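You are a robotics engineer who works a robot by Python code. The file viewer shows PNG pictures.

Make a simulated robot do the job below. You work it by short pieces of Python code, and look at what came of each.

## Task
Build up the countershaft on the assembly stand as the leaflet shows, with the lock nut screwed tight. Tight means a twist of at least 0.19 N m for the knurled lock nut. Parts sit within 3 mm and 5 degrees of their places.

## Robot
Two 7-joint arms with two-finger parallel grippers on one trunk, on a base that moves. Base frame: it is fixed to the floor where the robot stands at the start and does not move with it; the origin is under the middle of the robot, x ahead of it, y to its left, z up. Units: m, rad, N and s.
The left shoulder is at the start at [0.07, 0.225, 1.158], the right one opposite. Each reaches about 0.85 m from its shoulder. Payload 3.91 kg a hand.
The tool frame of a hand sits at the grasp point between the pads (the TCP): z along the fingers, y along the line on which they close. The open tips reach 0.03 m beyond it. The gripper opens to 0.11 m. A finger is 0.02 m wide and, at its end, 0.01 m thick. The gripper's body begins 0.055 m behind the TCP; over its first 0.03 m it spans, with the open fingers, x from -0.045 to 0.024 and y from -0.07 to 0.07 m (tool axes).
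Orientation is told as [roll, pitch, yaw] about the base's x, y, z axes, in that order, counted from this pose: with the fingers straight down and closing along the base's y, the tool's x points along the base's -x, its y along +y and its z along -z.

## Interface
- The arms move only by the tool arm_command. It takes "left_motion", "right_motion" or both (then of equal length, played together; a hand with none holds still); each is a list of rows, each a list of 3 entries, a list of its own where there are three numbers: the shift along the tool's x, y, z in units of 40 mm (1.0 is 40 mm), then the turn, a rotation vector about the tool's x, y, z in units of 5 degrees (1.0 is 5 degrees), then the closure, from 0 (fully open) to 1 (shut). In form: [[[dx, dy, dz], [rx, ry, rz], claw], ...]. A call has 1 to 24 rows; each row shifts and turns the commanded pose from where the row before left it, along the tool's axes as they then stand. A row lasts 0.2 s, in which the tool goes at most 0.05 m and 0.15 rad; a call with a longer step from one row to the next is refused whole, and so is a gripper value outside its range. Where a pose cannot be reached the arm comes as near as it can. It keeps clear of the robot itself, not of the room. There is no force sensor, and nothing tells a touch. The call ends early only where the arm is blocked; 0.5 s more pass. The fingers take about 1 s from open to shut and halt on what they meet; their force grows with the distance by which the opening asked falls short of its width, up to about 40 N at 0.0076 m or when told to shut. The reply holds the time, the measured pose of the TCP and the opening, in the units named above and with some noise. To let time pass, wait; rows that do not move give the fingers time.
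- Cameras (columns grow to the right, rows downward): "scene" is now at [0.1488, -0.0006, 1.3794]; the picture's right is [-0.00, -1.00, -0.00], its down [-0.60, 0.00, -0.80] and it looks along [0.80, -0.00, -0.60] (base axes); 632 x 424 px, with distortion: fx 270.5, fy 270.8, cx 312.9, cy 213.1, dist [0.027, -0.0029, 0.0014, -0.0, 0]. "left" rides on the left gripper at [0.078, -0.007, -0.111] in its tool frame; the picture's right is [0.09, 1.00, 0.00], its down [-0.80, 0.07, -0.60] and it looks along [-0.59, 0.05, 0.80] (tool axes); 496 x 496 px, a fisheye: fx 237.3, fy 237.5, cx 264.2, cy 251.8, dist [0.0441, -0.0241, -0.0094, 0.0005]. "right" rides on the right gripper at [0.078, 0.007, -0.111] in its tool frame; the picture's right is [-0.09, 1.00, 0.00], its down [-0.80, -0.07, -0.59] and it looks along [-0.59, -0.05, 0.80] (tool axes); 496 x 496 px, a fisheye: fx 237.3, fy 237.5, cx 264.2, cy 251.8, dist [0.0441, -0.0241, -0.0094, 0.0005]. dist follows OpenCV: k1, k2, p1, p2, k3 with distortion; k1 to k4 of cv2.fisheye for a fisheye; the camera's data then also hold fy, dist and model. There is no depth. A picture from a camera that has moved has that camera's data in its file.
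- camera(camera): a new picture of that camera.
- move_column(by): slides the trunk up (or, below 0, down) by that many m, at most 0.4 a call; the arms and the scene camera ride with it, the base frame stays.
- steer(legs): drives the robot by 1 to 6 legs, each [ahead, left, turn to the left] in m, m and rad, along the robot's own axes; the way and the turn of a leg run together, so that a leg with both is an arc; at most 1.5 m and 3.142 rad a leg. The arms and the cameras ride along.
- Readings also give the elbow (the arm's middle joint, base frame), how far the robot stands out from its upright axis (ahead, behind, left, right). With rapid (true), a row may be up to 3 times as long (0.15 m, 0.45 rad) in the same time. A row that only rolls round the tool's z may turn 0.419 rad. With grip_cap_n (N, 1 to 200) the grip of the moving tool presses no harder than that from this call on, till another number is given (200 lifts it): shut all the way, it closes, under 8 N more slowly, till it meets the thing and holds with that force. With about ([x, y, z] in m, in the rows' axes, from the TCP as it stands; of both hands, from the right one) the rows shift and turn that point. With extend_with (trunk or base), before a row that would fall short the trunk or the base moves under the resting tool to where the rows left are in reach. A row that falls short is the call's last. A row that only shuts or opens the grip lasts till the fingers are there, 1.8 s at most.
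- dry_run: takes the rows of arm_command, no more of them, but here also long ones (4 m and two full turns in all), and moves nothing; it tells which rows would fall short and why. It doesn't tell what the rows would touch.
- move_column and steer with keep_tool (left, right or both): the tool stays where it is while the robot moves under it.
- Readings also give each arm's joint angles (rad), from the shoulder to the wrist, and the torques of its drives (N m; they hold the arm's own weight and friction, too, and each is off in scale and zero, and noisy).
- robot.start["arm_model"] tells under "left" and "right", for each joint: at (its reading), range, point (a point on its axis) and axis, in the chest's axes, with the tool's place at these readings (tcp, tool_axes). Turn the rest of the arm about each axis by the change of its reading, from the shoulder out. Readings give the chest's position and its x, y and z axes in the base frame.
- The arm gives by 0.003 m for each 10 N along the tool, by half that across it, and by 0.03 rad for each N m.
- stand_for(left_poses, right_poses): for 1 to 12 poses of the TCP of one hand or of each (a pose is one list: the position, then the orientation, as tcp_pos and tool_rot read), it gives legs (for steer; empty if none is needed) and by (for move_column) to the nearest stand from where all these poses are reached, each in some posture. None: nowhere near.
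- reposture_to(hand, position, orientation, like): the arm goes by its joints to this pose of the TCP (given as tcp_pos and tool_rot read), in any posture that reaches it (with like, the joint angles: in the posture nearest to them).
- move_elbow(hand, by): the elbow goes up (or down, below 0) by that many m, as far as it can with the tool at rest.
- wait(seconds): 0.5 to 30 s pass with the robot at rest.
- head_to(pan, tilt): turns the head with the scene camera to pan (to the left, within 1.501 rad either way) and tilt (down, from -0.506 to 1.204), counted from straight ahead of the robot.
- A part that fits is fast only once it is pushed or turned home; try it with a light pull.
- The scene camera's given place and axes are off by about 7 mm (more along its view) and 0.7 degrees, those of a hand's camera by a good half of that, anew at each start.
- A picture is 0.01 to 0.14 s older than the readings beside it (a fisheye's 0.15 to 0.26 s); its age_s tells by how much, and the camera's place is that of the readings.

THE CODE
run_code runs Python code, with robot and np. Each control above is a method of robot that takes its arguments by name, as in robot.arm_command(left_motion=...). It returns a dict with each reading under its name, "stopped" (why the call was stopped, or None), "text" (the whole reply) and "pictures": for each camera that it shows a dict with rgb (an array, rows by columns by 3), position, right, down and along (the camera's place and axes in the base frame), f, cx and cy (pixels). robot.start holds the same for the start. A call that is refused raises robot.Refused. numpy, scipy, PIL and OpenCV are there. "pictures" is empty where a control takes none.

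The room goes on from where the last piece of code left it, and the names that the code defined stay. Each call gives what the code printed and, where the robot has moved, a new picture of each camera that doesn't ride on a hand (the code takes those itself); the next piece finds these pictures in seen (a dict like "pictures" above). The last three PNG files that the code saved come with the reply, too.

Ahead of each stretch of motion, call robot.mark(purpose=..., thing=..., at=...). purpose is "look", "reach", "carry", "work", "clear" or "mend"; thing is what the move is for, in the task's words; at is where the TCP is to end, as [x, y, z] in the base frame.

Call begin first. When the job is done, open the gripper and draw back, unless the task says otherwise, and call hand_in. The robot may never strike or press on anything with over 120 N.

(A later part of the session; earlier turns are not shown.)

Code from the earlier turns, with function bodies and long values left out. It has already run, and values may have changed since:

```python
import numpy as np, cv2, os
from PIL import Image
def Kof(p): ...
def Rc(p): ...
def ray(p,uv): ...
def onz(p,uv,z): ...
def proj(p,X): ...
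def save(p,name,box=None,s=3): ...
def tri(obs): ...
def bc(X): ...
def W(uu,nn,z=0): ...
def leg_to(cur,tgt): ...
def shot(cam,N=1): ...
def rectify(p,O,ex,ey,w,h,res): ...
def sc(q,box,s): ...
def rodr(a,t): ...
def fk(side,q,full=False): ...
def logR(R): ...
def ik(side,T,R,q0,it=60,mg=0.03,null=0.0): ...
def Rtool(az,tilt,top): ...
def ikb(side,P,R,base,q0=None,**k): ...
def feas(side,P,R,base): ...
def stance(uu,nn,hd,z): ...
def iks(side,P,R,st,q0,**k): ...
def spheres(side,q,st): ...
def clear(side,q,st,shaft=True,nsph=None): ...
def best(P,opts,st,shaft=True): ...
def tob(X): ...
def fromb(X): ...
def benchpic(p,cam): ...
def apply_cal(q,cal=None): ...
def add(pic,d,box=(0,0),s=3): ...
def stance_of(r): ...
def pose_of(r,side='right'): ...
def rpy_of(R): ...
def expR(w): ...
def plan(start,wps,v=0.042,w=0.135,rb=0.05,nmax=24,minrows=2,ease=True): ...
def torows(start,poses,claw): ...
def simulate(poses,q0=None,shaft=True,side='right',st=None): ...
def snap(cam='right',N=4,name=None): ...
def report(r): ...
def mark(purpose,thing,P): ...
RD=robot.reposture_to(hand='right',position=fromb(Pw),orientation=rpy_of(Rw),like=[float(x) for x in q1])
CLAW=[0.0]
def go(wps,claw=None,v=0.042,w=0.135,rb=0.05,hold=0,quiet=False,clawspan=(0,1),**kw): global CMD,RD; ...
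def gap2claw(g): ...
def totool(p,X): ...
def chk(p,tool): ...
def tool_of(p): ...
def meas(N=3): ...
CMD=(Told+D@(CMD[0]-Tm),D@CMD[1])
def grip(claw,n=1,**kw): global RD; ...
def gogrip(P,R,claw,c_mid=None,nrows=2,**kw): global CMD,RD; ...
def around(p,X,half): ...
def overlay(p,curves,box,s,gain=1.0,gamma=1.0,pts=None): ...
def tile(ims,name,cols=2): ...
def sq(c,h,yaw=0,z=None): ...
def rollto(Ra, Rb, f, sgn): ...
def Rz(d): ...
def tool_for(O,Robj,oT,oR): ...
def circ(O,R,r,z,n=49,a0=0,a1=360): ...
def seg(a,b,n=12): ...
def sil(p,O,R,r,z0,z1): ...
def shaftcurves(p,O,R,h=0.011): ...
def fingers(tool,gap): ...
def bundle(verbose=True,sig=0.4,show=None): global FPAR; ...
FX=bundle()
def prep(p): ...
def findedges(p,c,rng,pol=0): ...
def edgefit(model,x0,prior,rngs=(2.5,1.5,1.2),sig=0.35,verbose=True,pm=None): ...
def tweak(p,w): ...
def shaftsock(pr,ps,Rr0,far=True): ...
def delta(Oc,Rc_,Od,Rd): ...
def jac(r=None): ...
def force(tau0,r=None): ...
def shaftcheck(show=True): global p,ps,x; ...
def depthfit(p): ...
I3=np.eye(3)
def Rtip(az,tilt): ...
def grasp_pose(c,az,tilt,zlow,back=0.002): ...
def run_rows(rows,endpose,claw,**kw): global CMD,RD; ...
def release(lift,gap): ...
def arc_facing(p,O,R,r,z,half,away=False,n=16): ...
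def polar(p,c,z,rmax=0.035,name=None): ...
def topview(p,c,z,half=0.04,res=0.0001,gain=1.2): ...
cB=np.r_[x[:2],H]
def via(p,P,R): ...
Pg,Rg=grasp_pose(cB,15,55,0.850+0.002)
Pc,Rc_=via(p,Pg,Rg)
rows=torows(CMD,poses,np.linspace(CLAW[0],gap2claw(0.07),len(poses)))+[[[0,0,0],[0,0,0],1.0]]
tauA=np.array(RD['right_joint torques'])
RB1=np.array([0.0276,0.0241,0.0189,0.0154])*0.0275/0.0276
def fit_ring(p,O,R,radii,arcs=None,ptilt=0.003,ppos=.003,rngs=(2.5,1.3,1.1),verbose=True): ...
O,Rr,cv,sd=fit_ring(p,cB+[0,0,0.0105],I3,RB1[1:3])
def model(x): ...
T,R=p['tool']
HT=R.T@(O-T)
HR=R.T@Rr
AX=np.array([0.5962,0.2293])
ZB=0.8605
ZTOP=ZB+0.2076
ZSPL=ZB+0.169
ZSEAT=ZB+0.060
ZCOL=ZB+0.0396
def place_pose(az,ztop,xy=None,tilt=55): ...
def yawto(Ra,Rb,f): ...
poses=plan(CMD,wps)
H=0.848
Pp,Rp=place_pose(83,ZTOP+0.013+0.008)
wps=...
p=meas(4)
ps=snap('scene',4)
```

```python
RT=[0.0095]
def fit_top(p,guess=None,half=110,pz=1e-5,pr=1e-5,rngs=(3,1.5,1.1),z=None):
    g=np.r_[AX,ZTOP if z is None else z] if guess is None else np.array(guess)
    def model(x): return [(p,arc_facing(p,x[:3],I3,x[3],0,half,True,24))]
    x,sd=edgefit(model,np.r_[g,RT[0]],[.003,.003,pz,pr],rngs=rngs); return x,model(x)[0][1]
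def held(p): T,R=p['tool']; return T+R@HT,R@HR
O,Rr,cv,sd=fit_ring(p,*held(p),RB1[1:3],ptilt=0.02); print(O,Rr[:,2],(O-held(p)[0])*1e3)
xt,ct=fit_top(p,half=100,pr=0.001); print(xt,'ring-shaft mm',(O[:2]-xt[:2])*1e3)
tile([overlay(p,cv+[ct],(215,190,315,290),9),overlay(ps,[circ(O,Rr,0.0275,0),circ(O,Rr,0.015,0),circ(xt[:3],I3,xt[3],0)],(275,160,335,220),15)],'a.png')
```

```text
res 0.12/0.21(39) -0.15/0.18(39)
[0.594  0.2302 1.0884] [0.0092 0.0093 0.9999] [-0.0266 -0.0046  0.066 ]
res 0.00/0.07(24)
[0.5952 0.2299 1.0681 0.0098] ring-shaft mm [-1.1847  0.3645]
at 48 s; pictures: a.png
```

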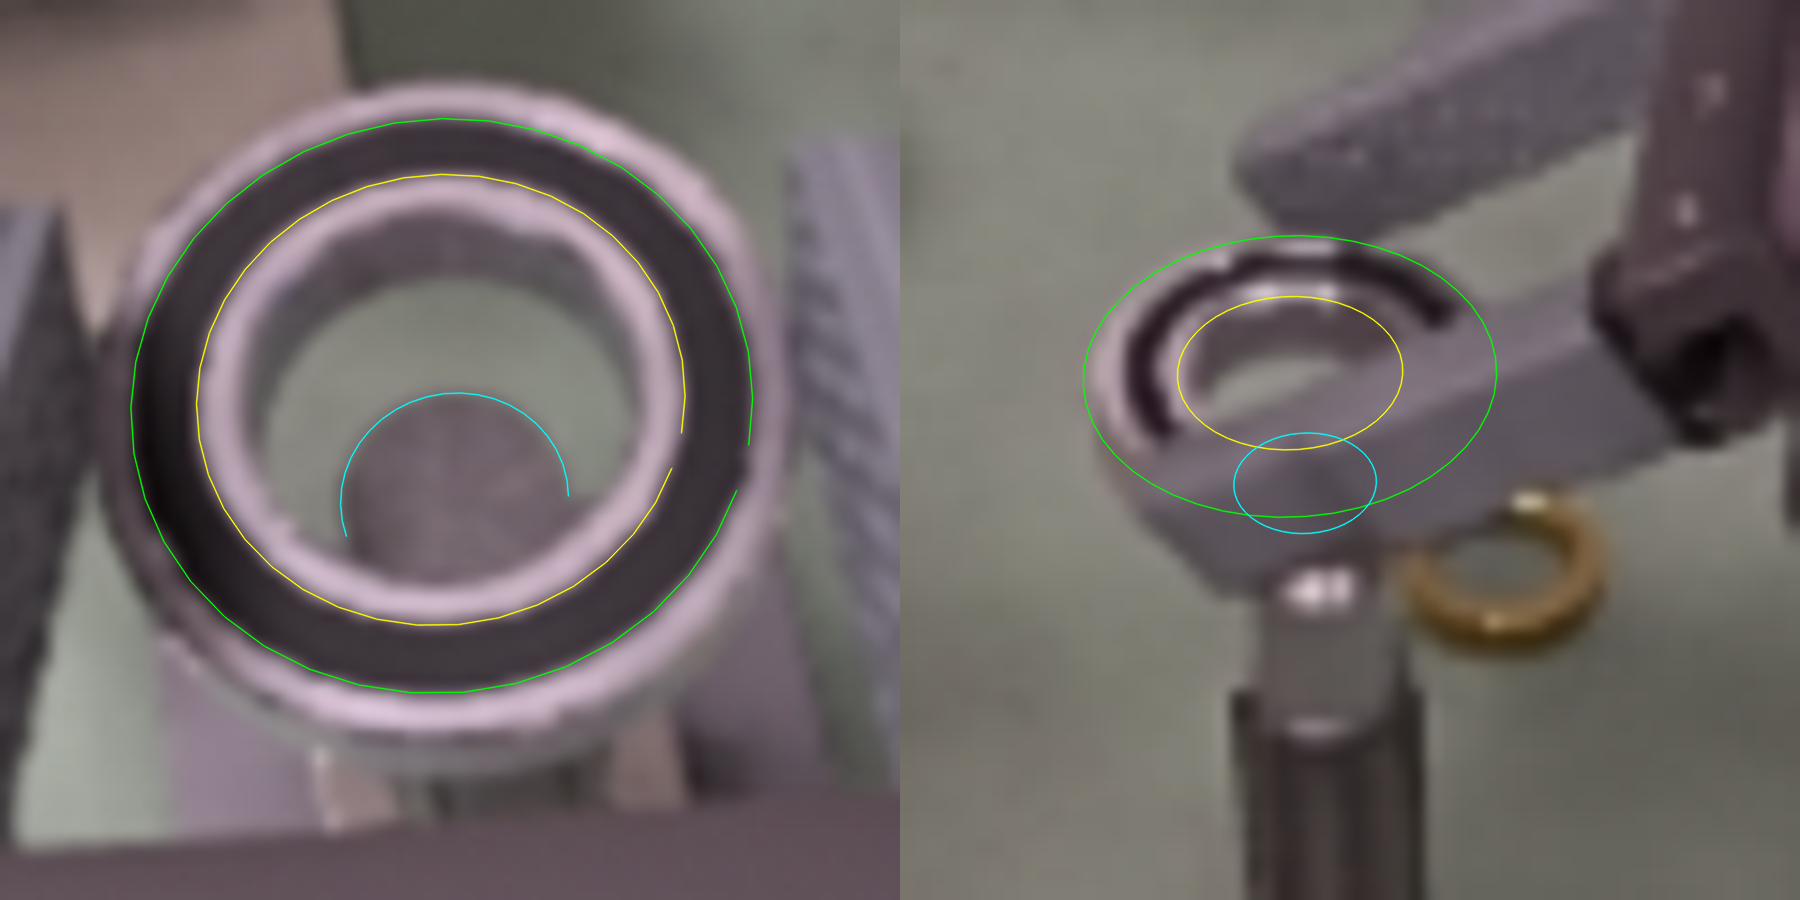

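```python
RT[0]=0.0098
go([(CMD[0]+np.r_[xt[:2]-O[:2],ZSPL+0.016-O[2]],CMD[1])],v=0.015)
p=meas(4); ps=snap('scene',4)
O,Rr=held(p)
xt,ct=fit_top(p,half=120,pr=0.001); print(xt,'ring-shaft mm',(O[:2]-xt[:2])*1e3,O[2])
def spline_curves(O,z,phase=0,r0=0.0115,r1=0.0138,w=0.0024):
    pts=[]
    for k in range(8):
        Rk=Rz(phase+45*k); pts+=[Rk@[r0,-w,0],Rk@[r1,-w,0],Rk@[r1,w,0],Rk@[r0,w,0]]
    pts.append(pts[0]); return np.array(pts)+[O[0],O[1],z]
tile([overlay(p,[circ(O,Rr,r,0) for r in RB1[1:]]+[ct,spline_curves(xt,ZSPL,-0.35)],(215,185,315,285),9),overlay(p,[],(215,185,315,285),9),overlay(ps,[circ(O,Rr,0.0275,0),circ(O,Rr,0.015,0),circ(xt[:3],I3,xt[3],0)],(275,170,335,230),15)],'a.png')
```

```text
t 49.3 stop None T [0.6131 0.2284 1.0641] z [-0.8126  0.0991 -0.5743] y [ 0.1218  0.9926 -0.0011] gap 0.0541 
 q [0.321, 2.131, -0.878, 2.318, 0.101, 0.26, -1.649] tau [5.92, 9.46, 6.02, -0.5, 1.92, -0.13, 0.05] elbow [1.0089 0.0652 1.3991] chest z 1.2563
 rows 4 err mm [ 0.1  1.8 -0.4] deg [-0.22 -0.21  0.  ]
r_19 true T [0.6125 0.2278 1.0629] vs cmd mm [-0.6  1.2 -1.6] deg [-0.27 -0.15 -0.04]
res 0.04/0.38(19)
[0.5954 0.2301 1.0681 0.0101] ring-shaft mm [ 1.4486 -0.0932] 1.0445588078188244
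at 49 s; pictures: scene, a.png
```

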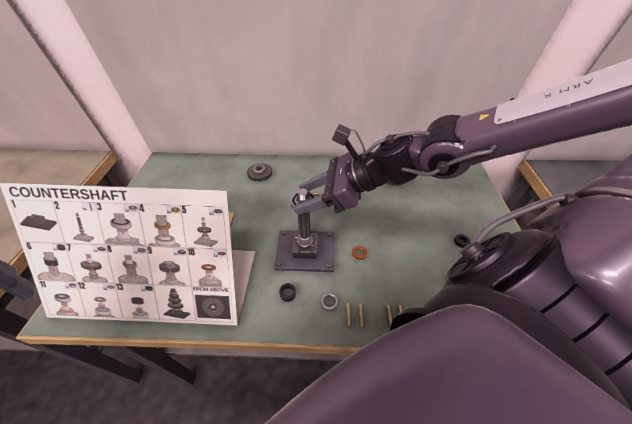

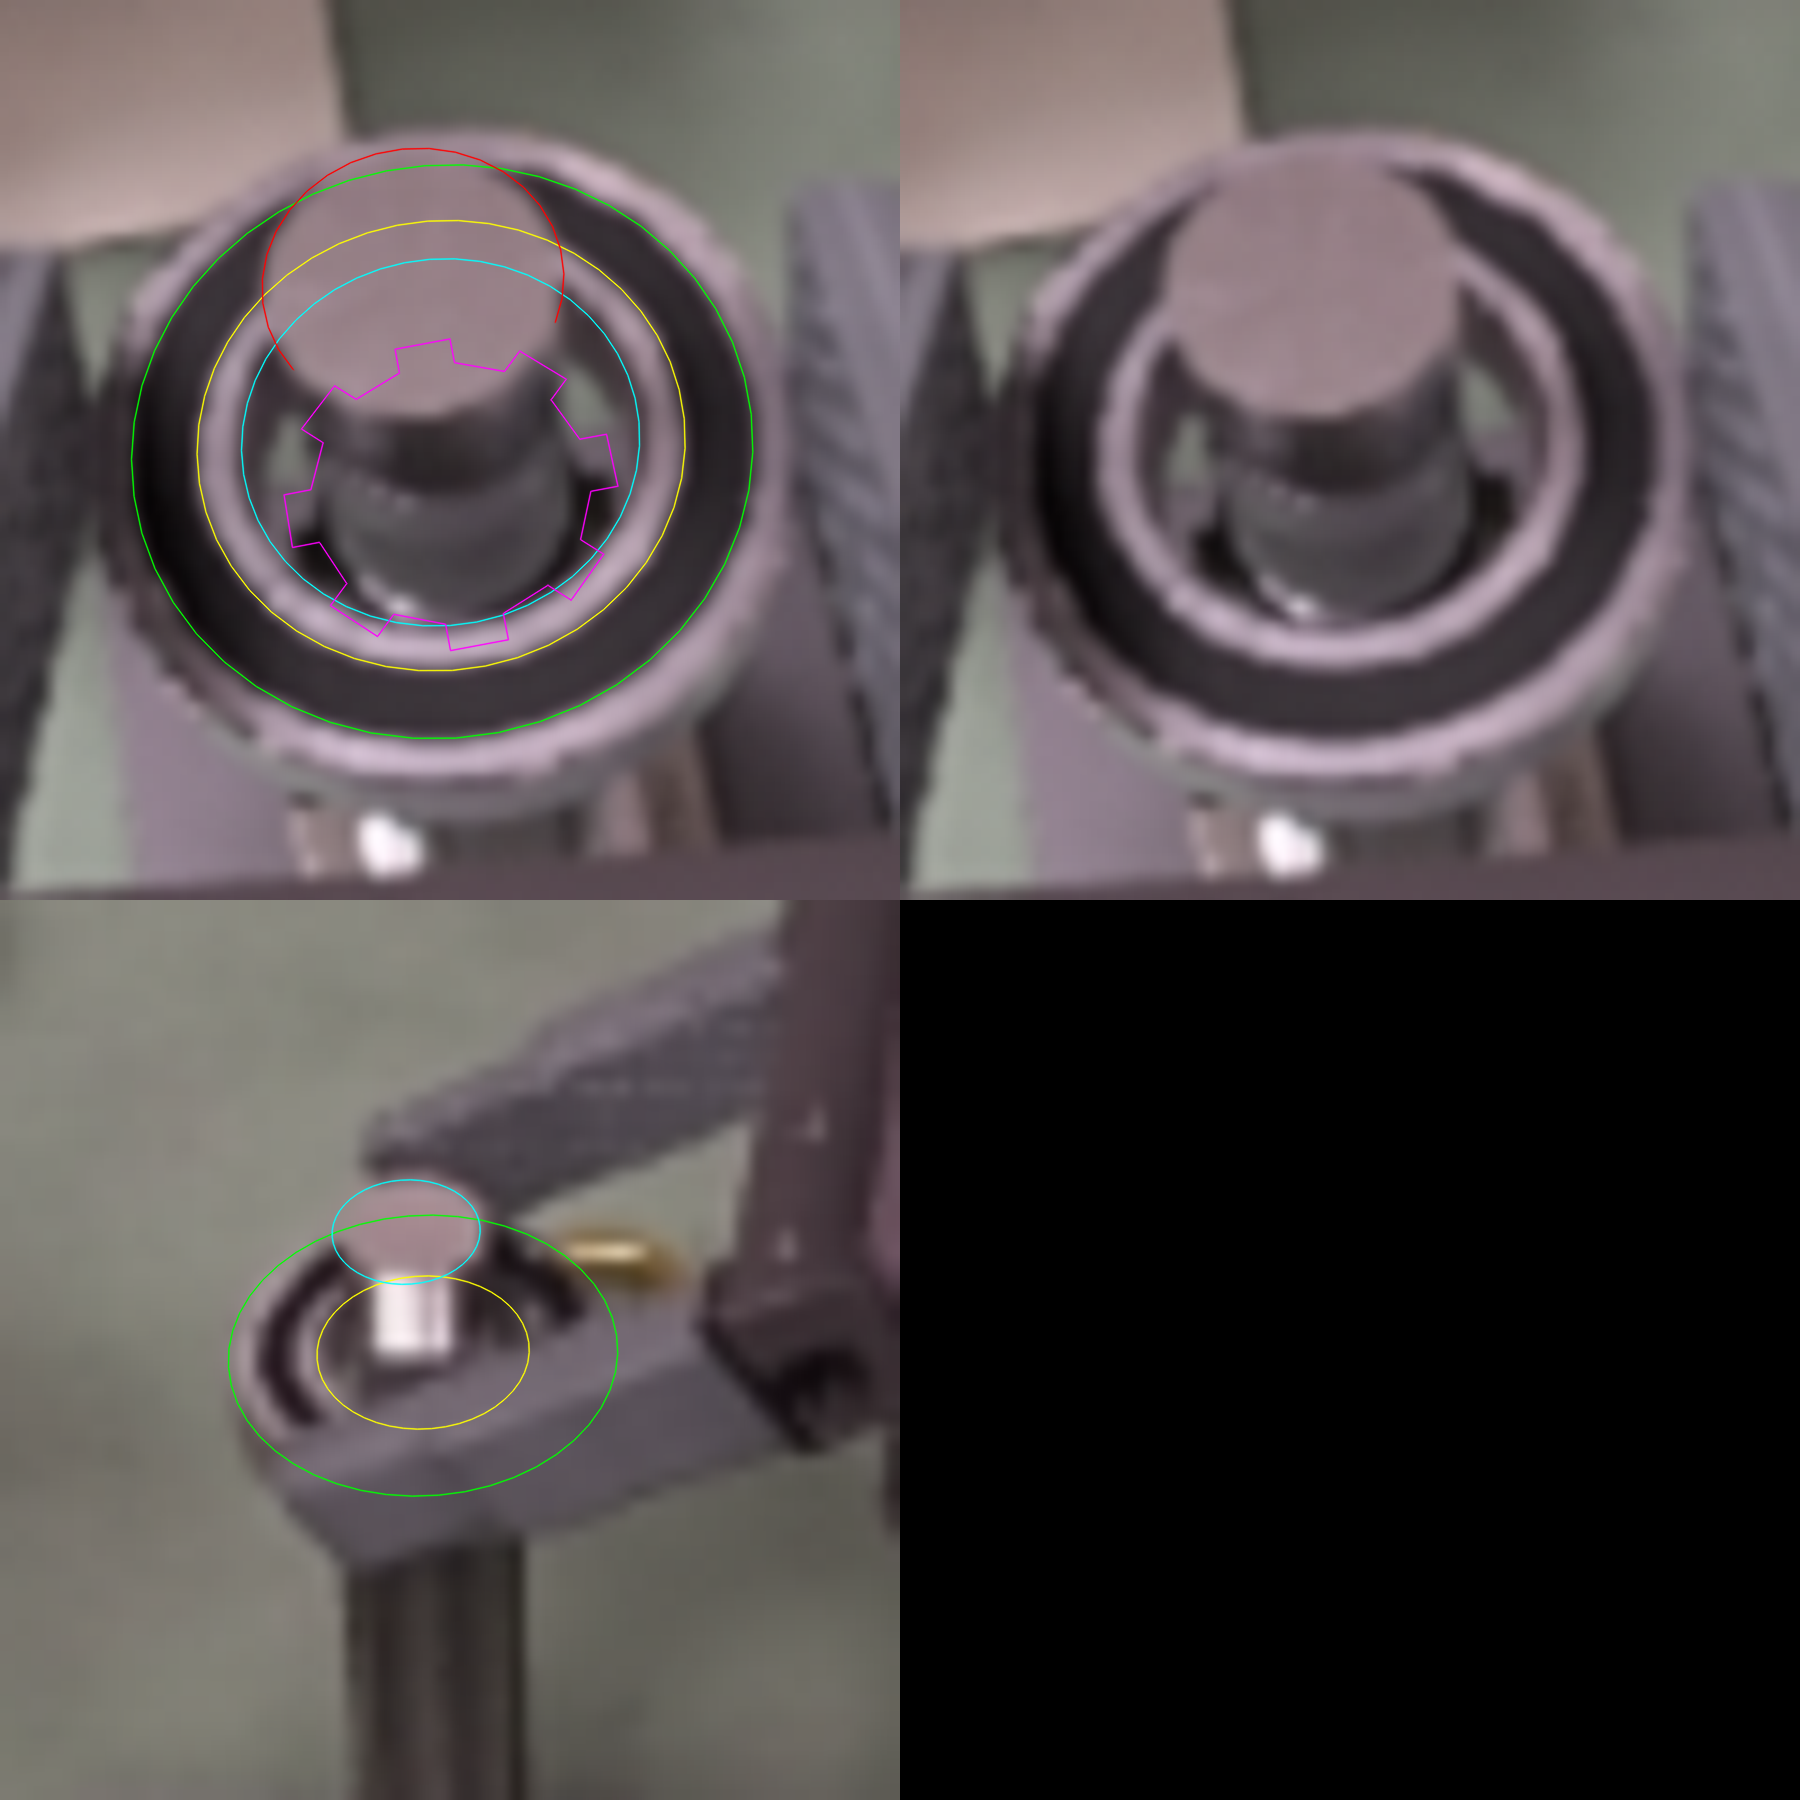

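```python
def fit_top(p,guess=None,half=100,pz=1e-5,pr=1e-5,rngs=(3,1.5,1.1),z=None,away=False):
    g=np.r_[AX,ZTOP if z is None else z] if guess is None else np.array(guess)
    def model(x): return [(p,arc_facing(p,x[:3],I3,x[3],0,half,away,24))]
    x,sd=edgefit(model,np.r_[g,RT[0]],[.003,.003,pz,pr],rngs=rngs); return x,model(x)[0][1]
xt,ct=fit_top(p,half=150,pr=0.001); print(xt,'ring-shaft mm',(O[:2]-xt[:2])*1e3)
def down(d,dxy=(0,0),v=0.006,tau=None,R=None):
    """lower by d with the sideways correction made first; report lag and force"""
    t0=np.array(RD['right_joint torques']) if tau is None else tau; z0=pose_of(RD)[0][2]; R=CMD[1] if R is None else R
    c=CMD[0]+np.r_[dxy,0]
    wps=[(c-[0,0,min(0.001,d/3)],R),(c-[0,0,d],R)] if np.linalg.norm(dxy)>3e-4 else [(c-[0,0,d],R)]
    if len(wps)==2:
        poses=[wps[0]]+plan(wps[0],wps[1:],v=v); run_rows(torows(CMD,poses,CLAW[0]),poses[-1],CLAW[0])
    else: go(wps,v=v)
    lag=d-(z0-pose_of(RD)[0][2]); F=force(t0); print(' lag mm %.1f'%(lag*1e3),'F',np.round(F,1)); return lag,F
tau0=np.array(RD['right_joint torques'])
lag,F=down(0.012,(xt[:2]-O[:2])*0.85,v=0.005)
if lag<0.0025 and F[2]<6:
    d=(O[2]-0.012)-(ZSEAT+0.013+0.005)
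    down(d,v=0.025)
p=meas(4); ps=snap('scene',4); pl=snap('left',4); O,Rr=held(p); print(O)
Osh=np.r_[AX,ZB]
tile([overlay(p,[circ(O,Rr,r,0) for r in RB1[1:]],(195,60,335,290),6),overlay(ps,[circ(O,Rr,0.0275,0),circ(O,Rr,0.015,0)],(275,160,345,275),12)],'a.png')
```

```text
res 0.04/0.26(21)
[0.5954 0.2301 1.0681 0.0101] ring-shaft mm [ 1.4384 -0.0393]
t 50.6 stop None T [0.6109 0.227  1.0531] z [-0.8124  0.101  -0.5743] y [0.1234 0.9924 0.    ] gap 0.0541 
 q [0.3, 2.1, -0.881, 2.307, 0.103, 0.241, -1.676] tau [5.75, 8.94, 6.03, 0.07, 1.94, -0.2, 0.06] elbow [1.0126 0.0686 1.3923] chest z 1.2563
 rows 5 err mm [-0.9  0.3  0.6] deg [-0.15 -0.22 -0.09]
 lag mm 1.0 F [ 2.1  0.5  1.4 -0.1  0.   0.2]
t 52.0 stop None T [0.6103 0.2244 0.9596] z [-0.8124  0.101  -0.5743] y [0.1234 0.9924 0.    ] gap 0.0541 
 q [0.152, 1.827, -0.934, 2.168, 0.131, 0.155, -1.904] tau [6.57, 10.13, 6.23, 1.88, 1.84, 0.12, 0.05] elbow [1.0108 0.1165 1.3183] chest z 1.2563
 rows 5 err mm [-1.5 -2.2  1.1] deg [-0.15 -0.22 -0.09]
 lag mm 0.6 F [-4.1  4.8 -7.  -0.1  0.6  0.3]
r_21 true T [0.6107 0.2264 0.9584] vs cmd mm [-1.2 -0.2 -0.1] deg [-0.32 -0.22 -0.04]
[0.5951 0.2287 0.94  ]
at 52 s; pictures: scene, a.png
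```

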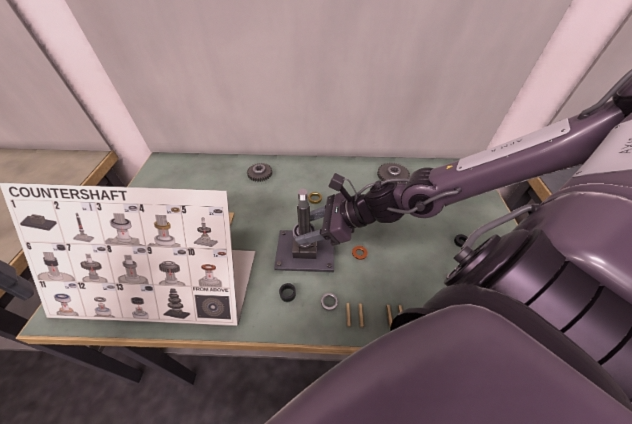

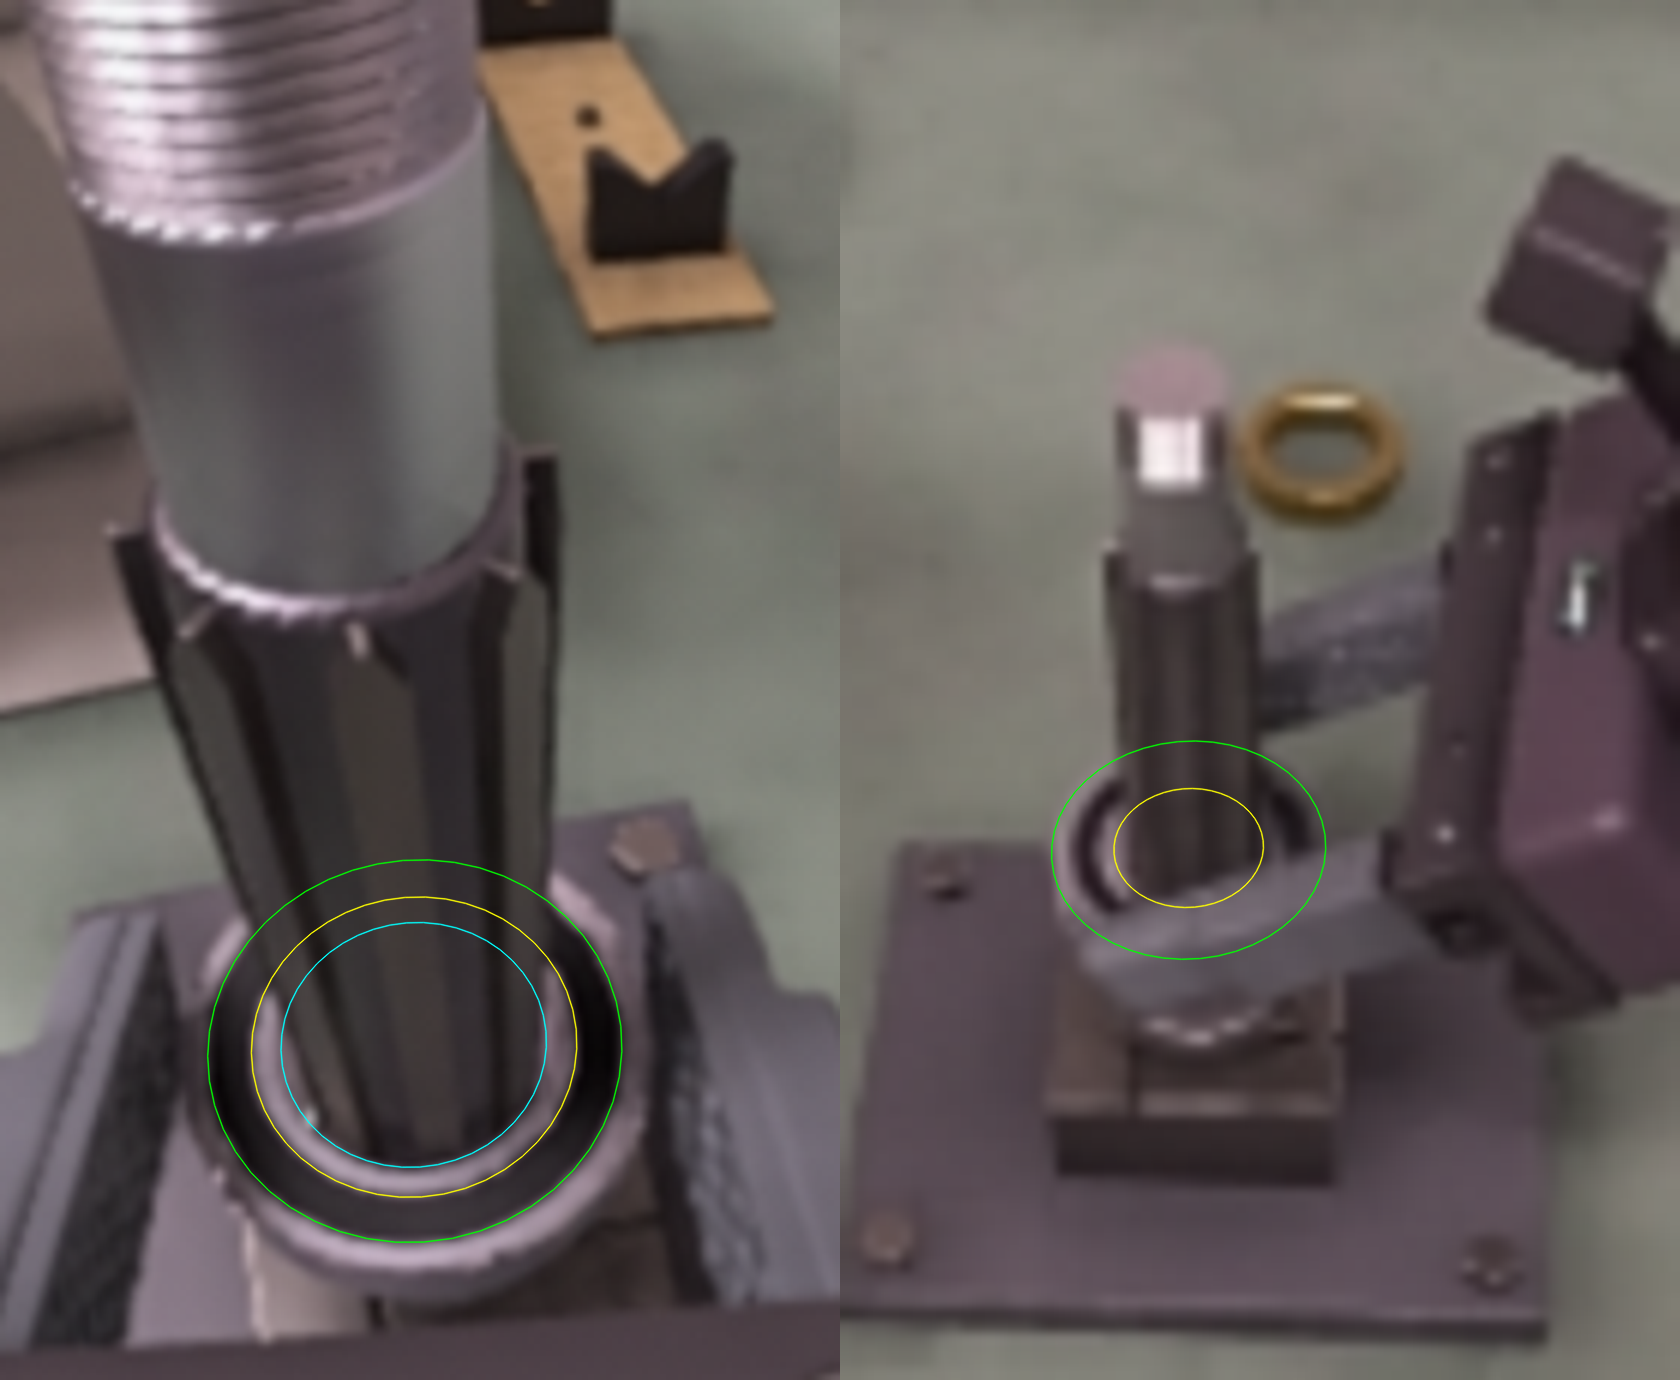

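```python
SPW=0.0024; SPR=0.0138
def shaft_model(p,x,zlo,phase=-0.35):
    """x: axis xy at z=ZSPL, dz, tilt x, tilt y, phase offset"""
    O=np.array([x[0],x[1],ZSPL+x[2]]); R=expR([x[3],x[4],0])@Rz(phase+x[5]); E=[]
    E+=[(p,c) for c in sil(p,O,R,0.01,0.006,0.021)]
    E+=[(p,arc_facing(p,O,R,0.01,0.0,60))]
    c=(p['position']-O)@R; a=np.degrees(np.arctan2(c[1],c[0])); k0=int(round(a/45))
    for k in(k0-1,k0,k0+1):
        Rk=R@Rz(45*k)
        for s in(1,-1): E.append((p,O+seg([x[7],s*x[6],-0.008],[x[7],s*x[6],zlo-ZSPL],16)@Rk.T))
    return E
x0=np.r_[0.5954,0.2298,0,0,0,0,SPW,SPR]
x,sd=edgefit(lambda x:shaft_model(p,x,O[2]+0.004),x0,[.002,.002,.002,.006,.006,1,.0004,.0003],rngs=(3,2,1.2)); print(x,sd)
def axis_at(x,z): return x[:2]+(z-ZSPL)*(expR([x[3],x[4],0])[:2,2])
print('ring - axis',(O[:2]-axis_at(x,O[2]))*1e3)
Image.fromarray(overlay(p,[e[1] for e in shaft_model(p,x,O[2])],(195,60,335,290),6,1.6,0.75)).save('a.png')
```

```text
res 0.03/0.10(12) 0.05/0.34(12) 0.00/0.25(16) -0.08/0.15(16) 0.11/0.18(14) 0.88/0.92(7) -1.21/1.22(5) -0.05/0.25(16) 0.01/0.18(16)
[ 0.5959  0.2299 -0.0004 -0.0063 -0.0017 -0.3237  0.0032  0.0144] [0.0002 0.     0.0002 0.0009 0.0042 0.296  0.     0.0001]
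ring - axis [-0.9852 -0.6444]
at 52 s; pictures: a.png
```

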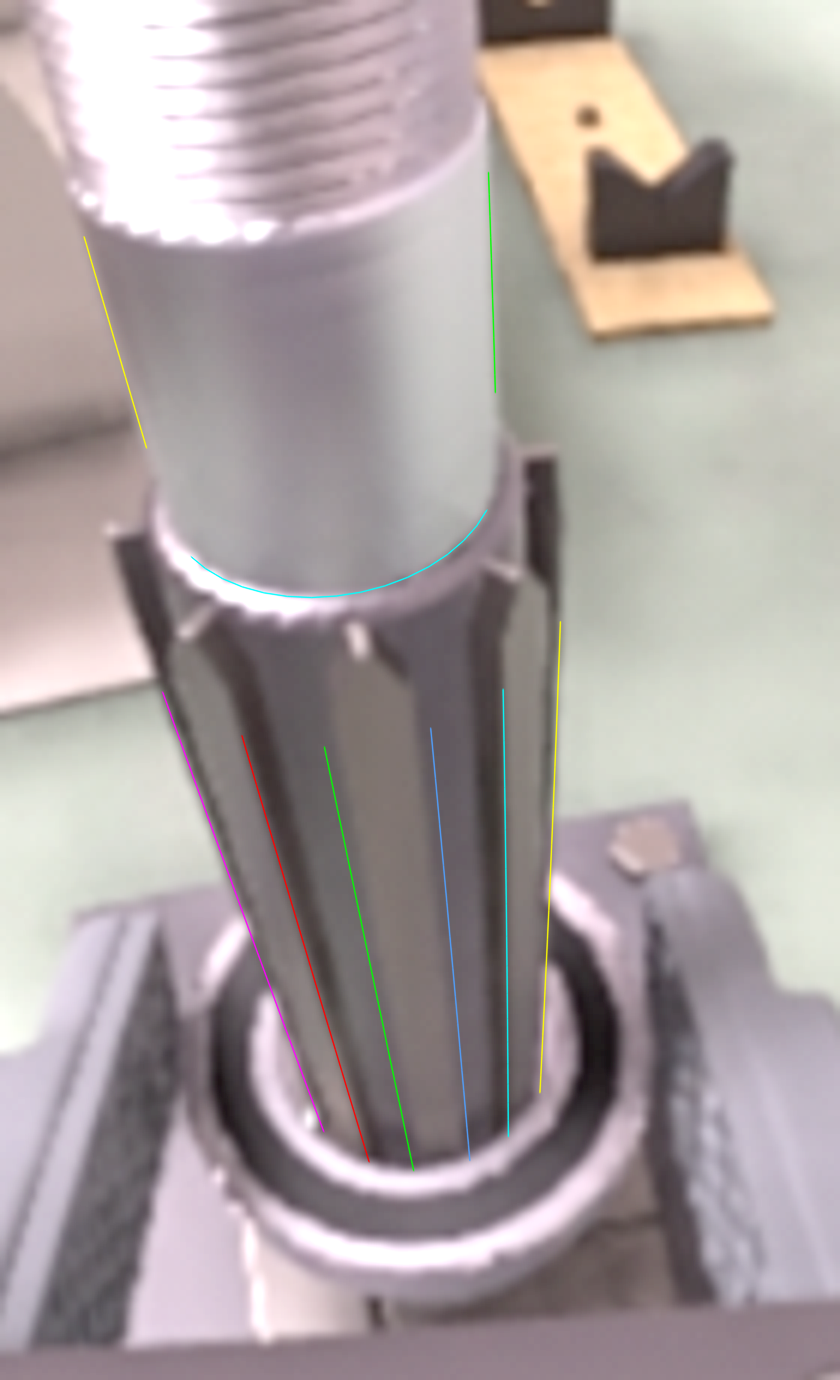

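```python
def shaft_model(p,x,zlo,phase=-0.35):
    O=np.array([x[0],x[1],ZSPL+x[2]]); R=expR([x[3],x[4],0])@Rz(phase+x[5]); E=[]
    E+=[(p,c) for c in sil(p,O,R,0.01,0.006,0.021)]
    E+=[(p,arc_facing(p,O,R,0.01,0.0,60))]
    c=(p['position']-O)@R; a=np.degrees(np.arctan2(c[1],c[0])); k0=int(round(a/45)); Rk=R@Rz(45*k0)
    for s in(1,-1): E.append((p,O+seg([x[7],s*x[6],-0.008],[x[7],s*x[6],zlo-ZSPL],16)@Rk.T))
    for s in(1,-1): E.append((p,O+seg([x[7],-s*x[6],-0.010],[x[7],-s*x[6],zlo+0.02-ZSPL],16)@(R@Rz(45*(k0+2*s))).T))
    return E
x0=np.r_[0.5959,0.2299,-0.0004,-0.005,0,0,0.0022,0.0138]
x,sd=edgefit(lambda x:shaft_model(p,x,O[2]+0.004),x0,[.002,.002,.002,.006,.006,1,.0003,.0003],rngs=(1.5,1.2,1)); print(x,sd)
off=O[:2]-axis_at(x,O[2]); print('ring - axis',off*1e3)
Image.fromarray(overlay(p,[e[1] for e in shaft_model(p,x,O[2])],(195,60,335,290),6,1.6,0.75)).save('a.png')
```

```text
res 0.02/0.05(12) 0.00/0.32(12) -0.00/0.25(16) -0.02/0.17(15) 0.04/0.15(15) -0.03/0.14(15) -0.00/0.11(15)
[ 0.5959  0.2299 -0.0005 -0.0037 -0.0031 -0.6824  0.0024  0.0137] [0.0002 0.     0.0002 0.0008 0.0055 0.2696 0.0001 0.0001]
ring - axis [-1.0902 -0.9318]
at 52 s; pictures: a.png
```

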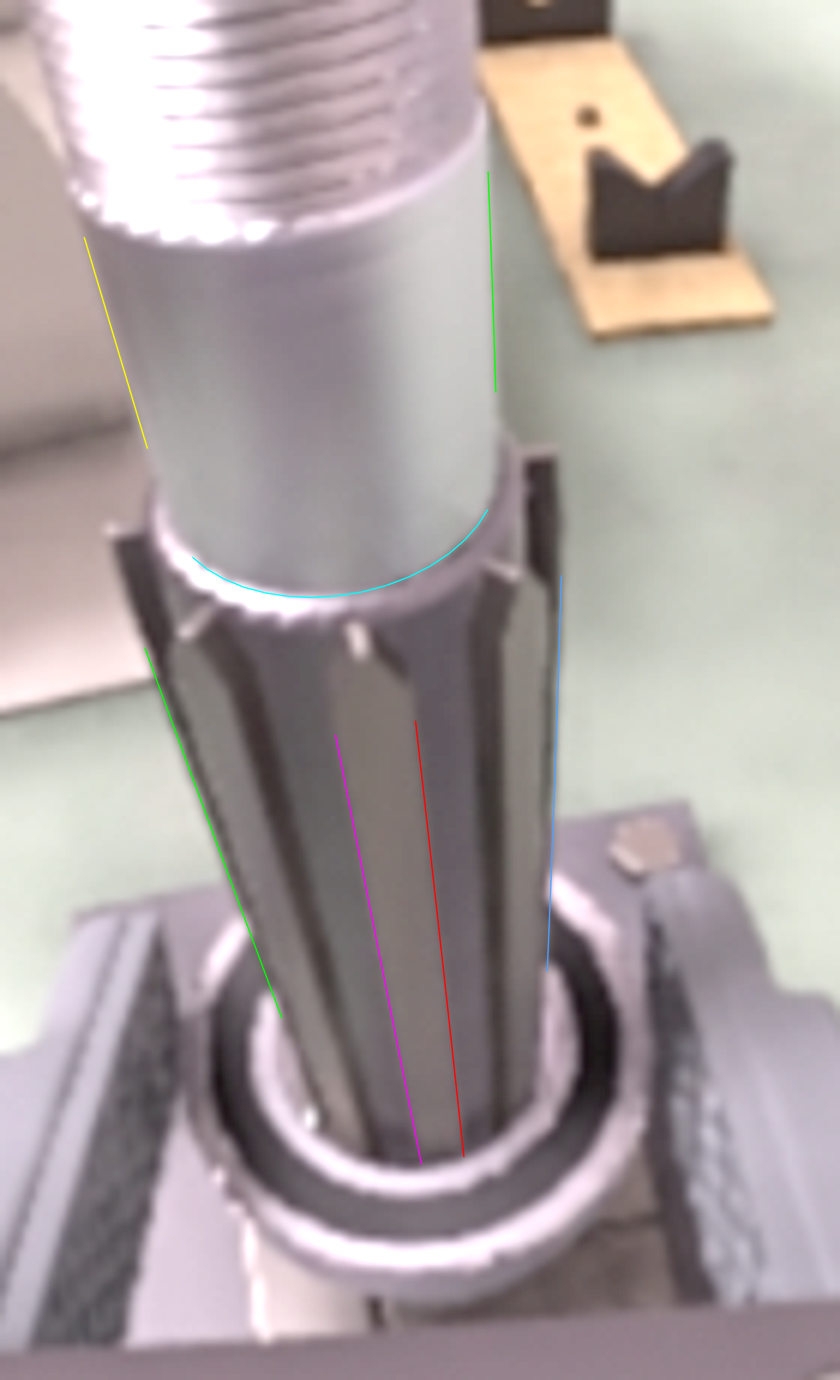

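```python
tau0=np.array(RD['right_joint torques'])
lag,F=down(0.012,-off*0.55,v=0.004,tau=tau0)
if lag<0.0025 and F[2]<6: down(0.017,v=0.005,tau=tau0)
def ringcheck(radii,arcs=None,box=(195,130,335,290),s=7):
    global p,O,Rr
    p=meas(4); Oh,Rh=held(p)
    c=(p['position']-Oh)@Rh; a=np.degrees(np.arctan2(c[1],c[0]))
    O,Rr,cv,sd=fit_ring(p,Oh,Rh,radii,arcs=[(a-100,a+100)],ptilt=0.03,ppos=0.002); print('part top',O,'axis',Rr[:,2],'slip mm',(O-Oh)*1e3)
    ps=snap('scene',4); pl=snap('left',4)
    tile([overlay(p,cv,box,s,1.3,0.8),overlay(ps,[],(275,200,335,270),14,1.2,0.8)],'a.png'); save(pl,'b.png',(10,120,80,200),14)
ringcheck(RB1[1:3])
```

```text
t 53.2 stop None T [0.6131 0.2274 0.9492] z [-0.8135  0.1008 -0.5727] y [ 0.1238  0.9923 -0.0011] gap 0.0541 
 q [0.138, 1.798, -0.941, 2.14, 0.136, 0.164, -1.927] tau [6.52, 11.08, 5.55, 1.29, 1.69, -0.33, 0.08] elbow [1.0084 0.1178 1.3109] chest z 1.2563
 rows 5 err mm [0.6 0.2 2.7] deg [-0.2  -0.1  -0.11]
 lag mm 1.6 F [-2.9  0.3 -0.8 -0.2  0.1  0.3]
t 54.5 stop None T [0.6123 0.2263 0.9322] z [-0.8141  0.1013 -0.5719] y [0.1234 0.9924 0.    ] gap 0.054 
 q [0.12, 1.744, -0.944, 2.103, 0.138, 0.159, -1.963] tau [4.67, 10.43, 4.38, 0.58, 0.6, -0.38, 0.02] elbow [1.0084 0.1178 1.295 ] chest z 1.257
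 rows 5 err mm [-0.1 -0.9  2.7] deg [-0.13 -0.05 -0.09]
 lag mm -0.0 F [-1.2 -0.8  4.8  0.   0.2 -0.1]
r_24 true T [0.612  0.2267 0.9309] vs cmd mm [-0.4 -0.4  1.4] deg [-0.15  0.01  0.04]
res 0.12/0.21(22) -0.16/0.24(22)
part top [0.5963 0.229  0.9124] axis [-0.0067  0.0184  0.9998] slip mm [-0.022   0.0438 -0.1149]
at 55 s; pictures: scene, a.png, b.png
```

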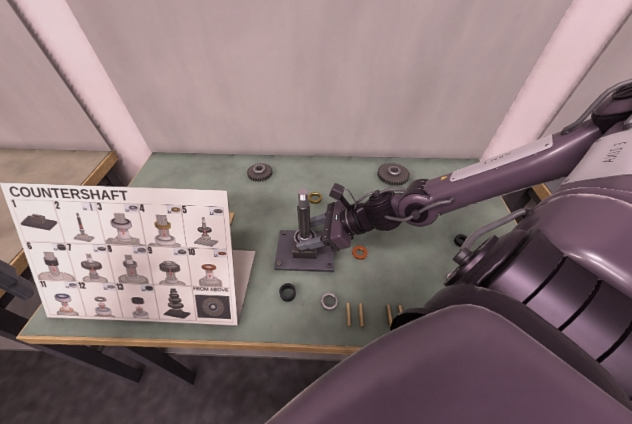

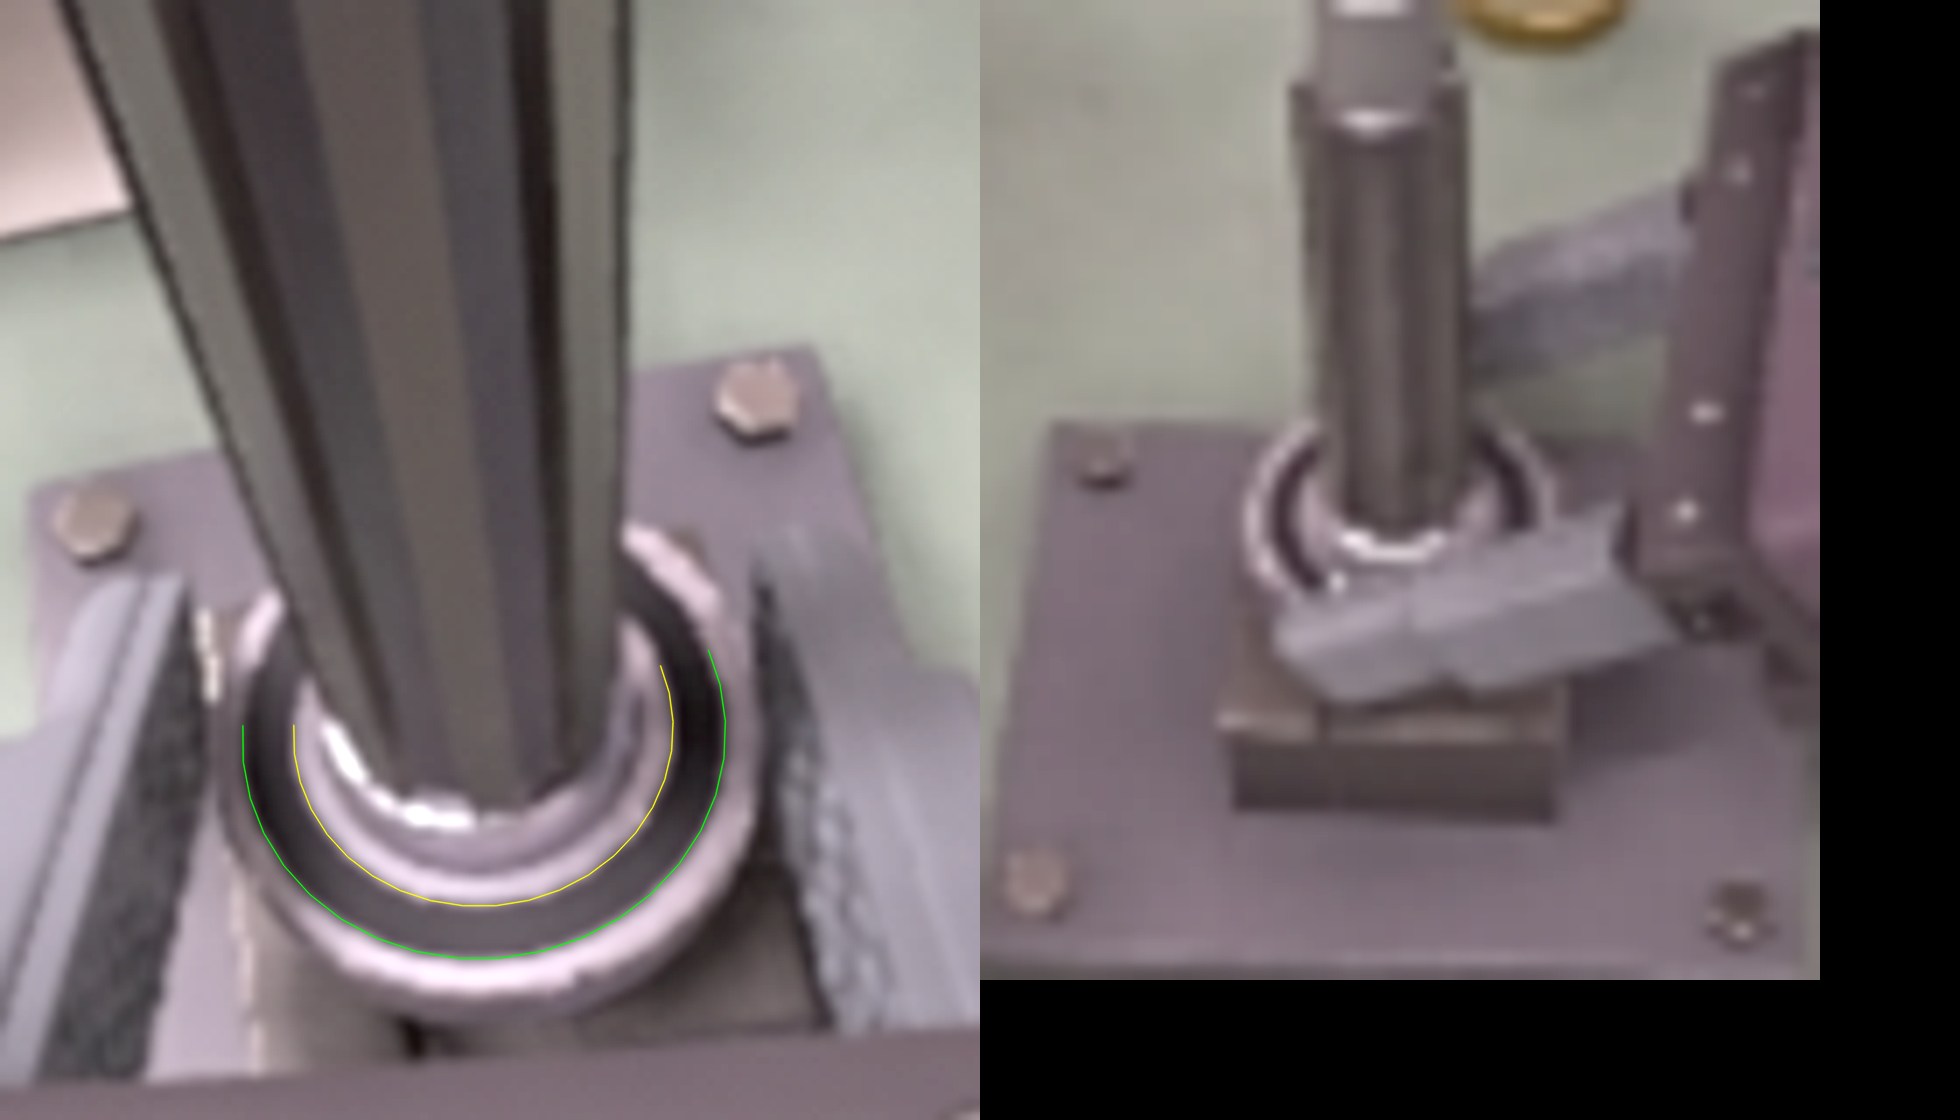

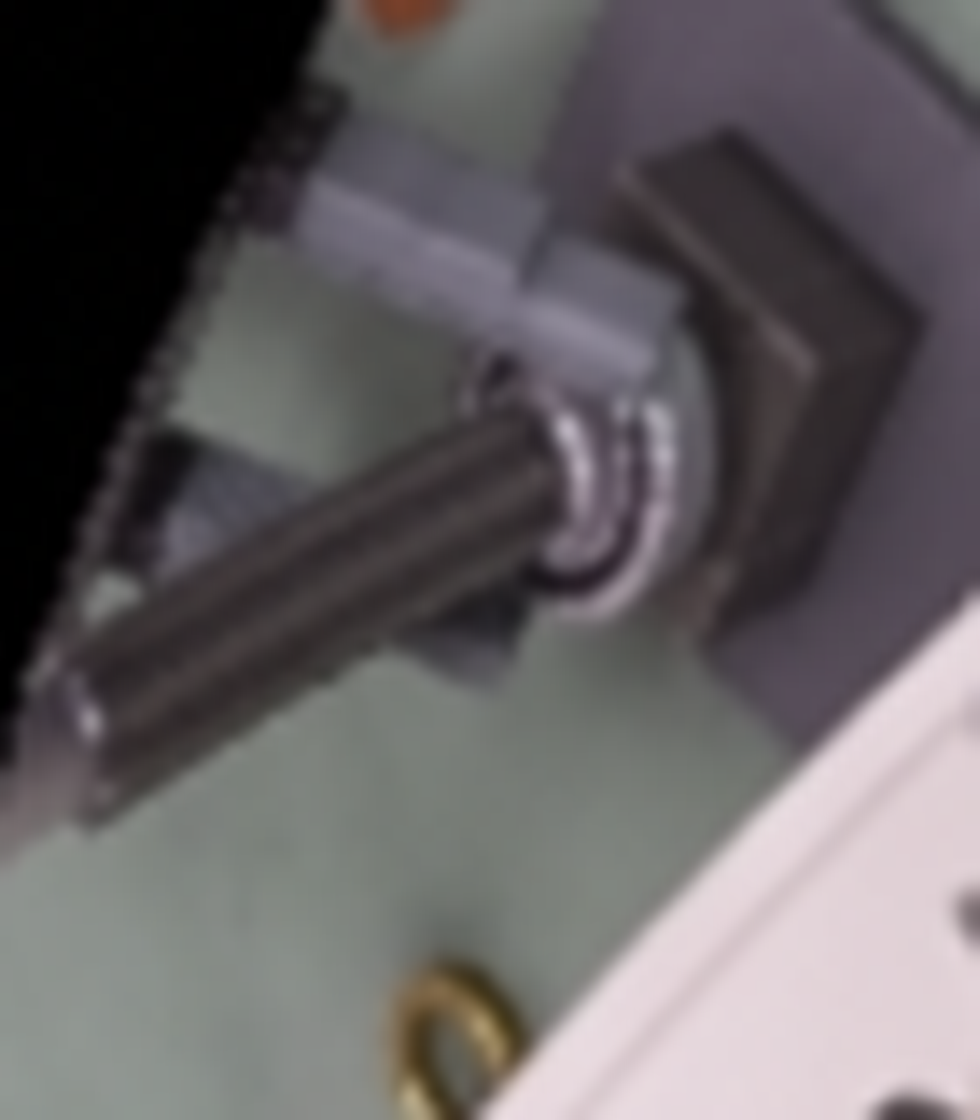

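```python
mark('work','black-sealed bearing',CMD[0])
z0=p['tool'][0][2]
lag,F=down(0.005,v=0.003,tau=tau0)
p=meas(2); print('moved mm',(z0-p['tool'][0][2])*1e3)
Z1=held(p)[0][2]; print('bearing top',Z1)
def leave_to(c,az,gap_open,gap_next,thing,nxt,unload,mid=(),zlow=0.0025,pre_h=0.04,tilt=55,dry=False,back=0.065):
    start=(CMD[0]+[0,0,unload],CMD[1]); d=CMD[1][:,2].copy(); d[2]=0; d/=np.linalg.norm(d)
    Pg,Rg=grasp_pose(c,az,tilt,H+zlow); pre=Pg+[0,0,pre_h]-0.015*Rg[:,2]
    wps=[(start[0]-back*d+[0,0,0.025],CMD[1])]+[(np.array(m[0]),yawto(CMD[1],Rg,m[1])) for m in mid]+[(pre,Rg)]
    poses=plan(start,wps); sim=simulate(poses)
    fc=min(np.linalg.norm((T+R@[x_,y_*(gap_open/2+0.005),z_])[:2]-AX) for T,R in poses for x_ in(-.01,.01) for y_ in(-1,1) for z_ in(-.04,0,.03) if (T+R@[x_,0,z_])[2]<ZTOP+0.01)
    print('rows',len(poses),'ik err',sim[:,0].max(),'clear leaflet/shaft/table',sim[:,1:4].min(0),'finger-axis',fc,'end q',sim[-1,4:])
    t=robot.dry_run(right_motion=torows(CMD,poses,0.3)[:24])['text']; print(t)
    if dry or 'every row' not in t or sim[:,1:4].min()<0.01: return None
    mark('clear',thing,wps[0][0]); release([0,0,unload],gap_open)
    mark('reach',nxt,Pg); go(wps,claw=gap2claw(gap_next),clawspan=(0.4,1))
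    return meas(4)
if abs(z0-p['tool'][0][2])<0.0008:
    p=leave_to(FX['brass'],75,0.075,0.065,'black-sealed bearing','brass spacer',0.006,mid=[((0.69,0.35,0.96),0.6)])
    if p is not None: save(p,'r.png',s=3)
```

```text
t 55.2 stop None T [0.6125 0.2263 0.9321] z [-0.8201  0.0987 -0.5636] y [0.1195 0.9928 0.    ] gap 0.054 
 q [0.117, 1.738, -0.946, 2.096, 0.143, 0.166, -1.967] tau [2.54, 9.34, 2.06, 0.16, -0.54, -0.83, -0.06] elbow [1.0074 0.1196 1.2935] chest z 1.2565
 rows 3 err mm [ 0.  -0.9  7.6] deg [-0.06  0.52  0.14]
 lag mm 4.9 F [ 0.4 -0.3 12.3 -0.2  0.1  0.1]
r_27 true T [0.6118 0.2272 0.9311] vs cmd mm [-0.7  0.1  6.6] deg [-0.02  0.49  0.13]
moved mm -0.20059846297704187
bearing top 0.9128738362123425
rows 8 ik err 3.2154537512393206e-08 clear leaflet/shaft/table [0.194  0.0475 0.1366] finger-axis 0.04267537589750058 end q [ 0.2173  1.4072 -0.6243  1.4636 -0.3406  0.4226 -2.0616]
every row is in reach
t 56.1 stop None T [0.6128 0.2281 0.9306] z [-0.8145  0.1021 -0.5711] y [0.1244 0.9922 0.    ] gap 0.0748 
 q [0.119, 1.745, -0.946, 2.101, 0.14, 0.162, -1.967] tau [7.06, 11.08, 6.03, 2.36, 1.49, 0.04, 0.1] elbow [1.0118 0.1201 1.2936] chest z 1.2551
 rows 2 err mm [0.4 0.9 0.1] deg [-0.12  0.01 -0.15]
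t 58.2 stop None T [0.6438 0.4153 0.9255] z [-0.7937  0.2073 -0.5719] y [ 0.2531  0.9674 -0.0006] gap 0.065 
 q [0.22, 1.442, -0.663, 1.497, -0.284, 0.424, -2.028] tau [9.03, 13.47, 7.72, 1.46, 1.51, 0.08, 0.11] elbow [0.9957 0.1324 1.2122] chest z 1.2552
 rows 8 err mm [-0.3 -0.5  1. ] deg [-0.    0.12  0.34]
r_28 true T [0.6425 0.4147 0.9231] vs cmd mm [-1.6 -1.1 -1.4] deg [-0.    0.16  0.29]
at 58 s; pictures: scene, r.png
```

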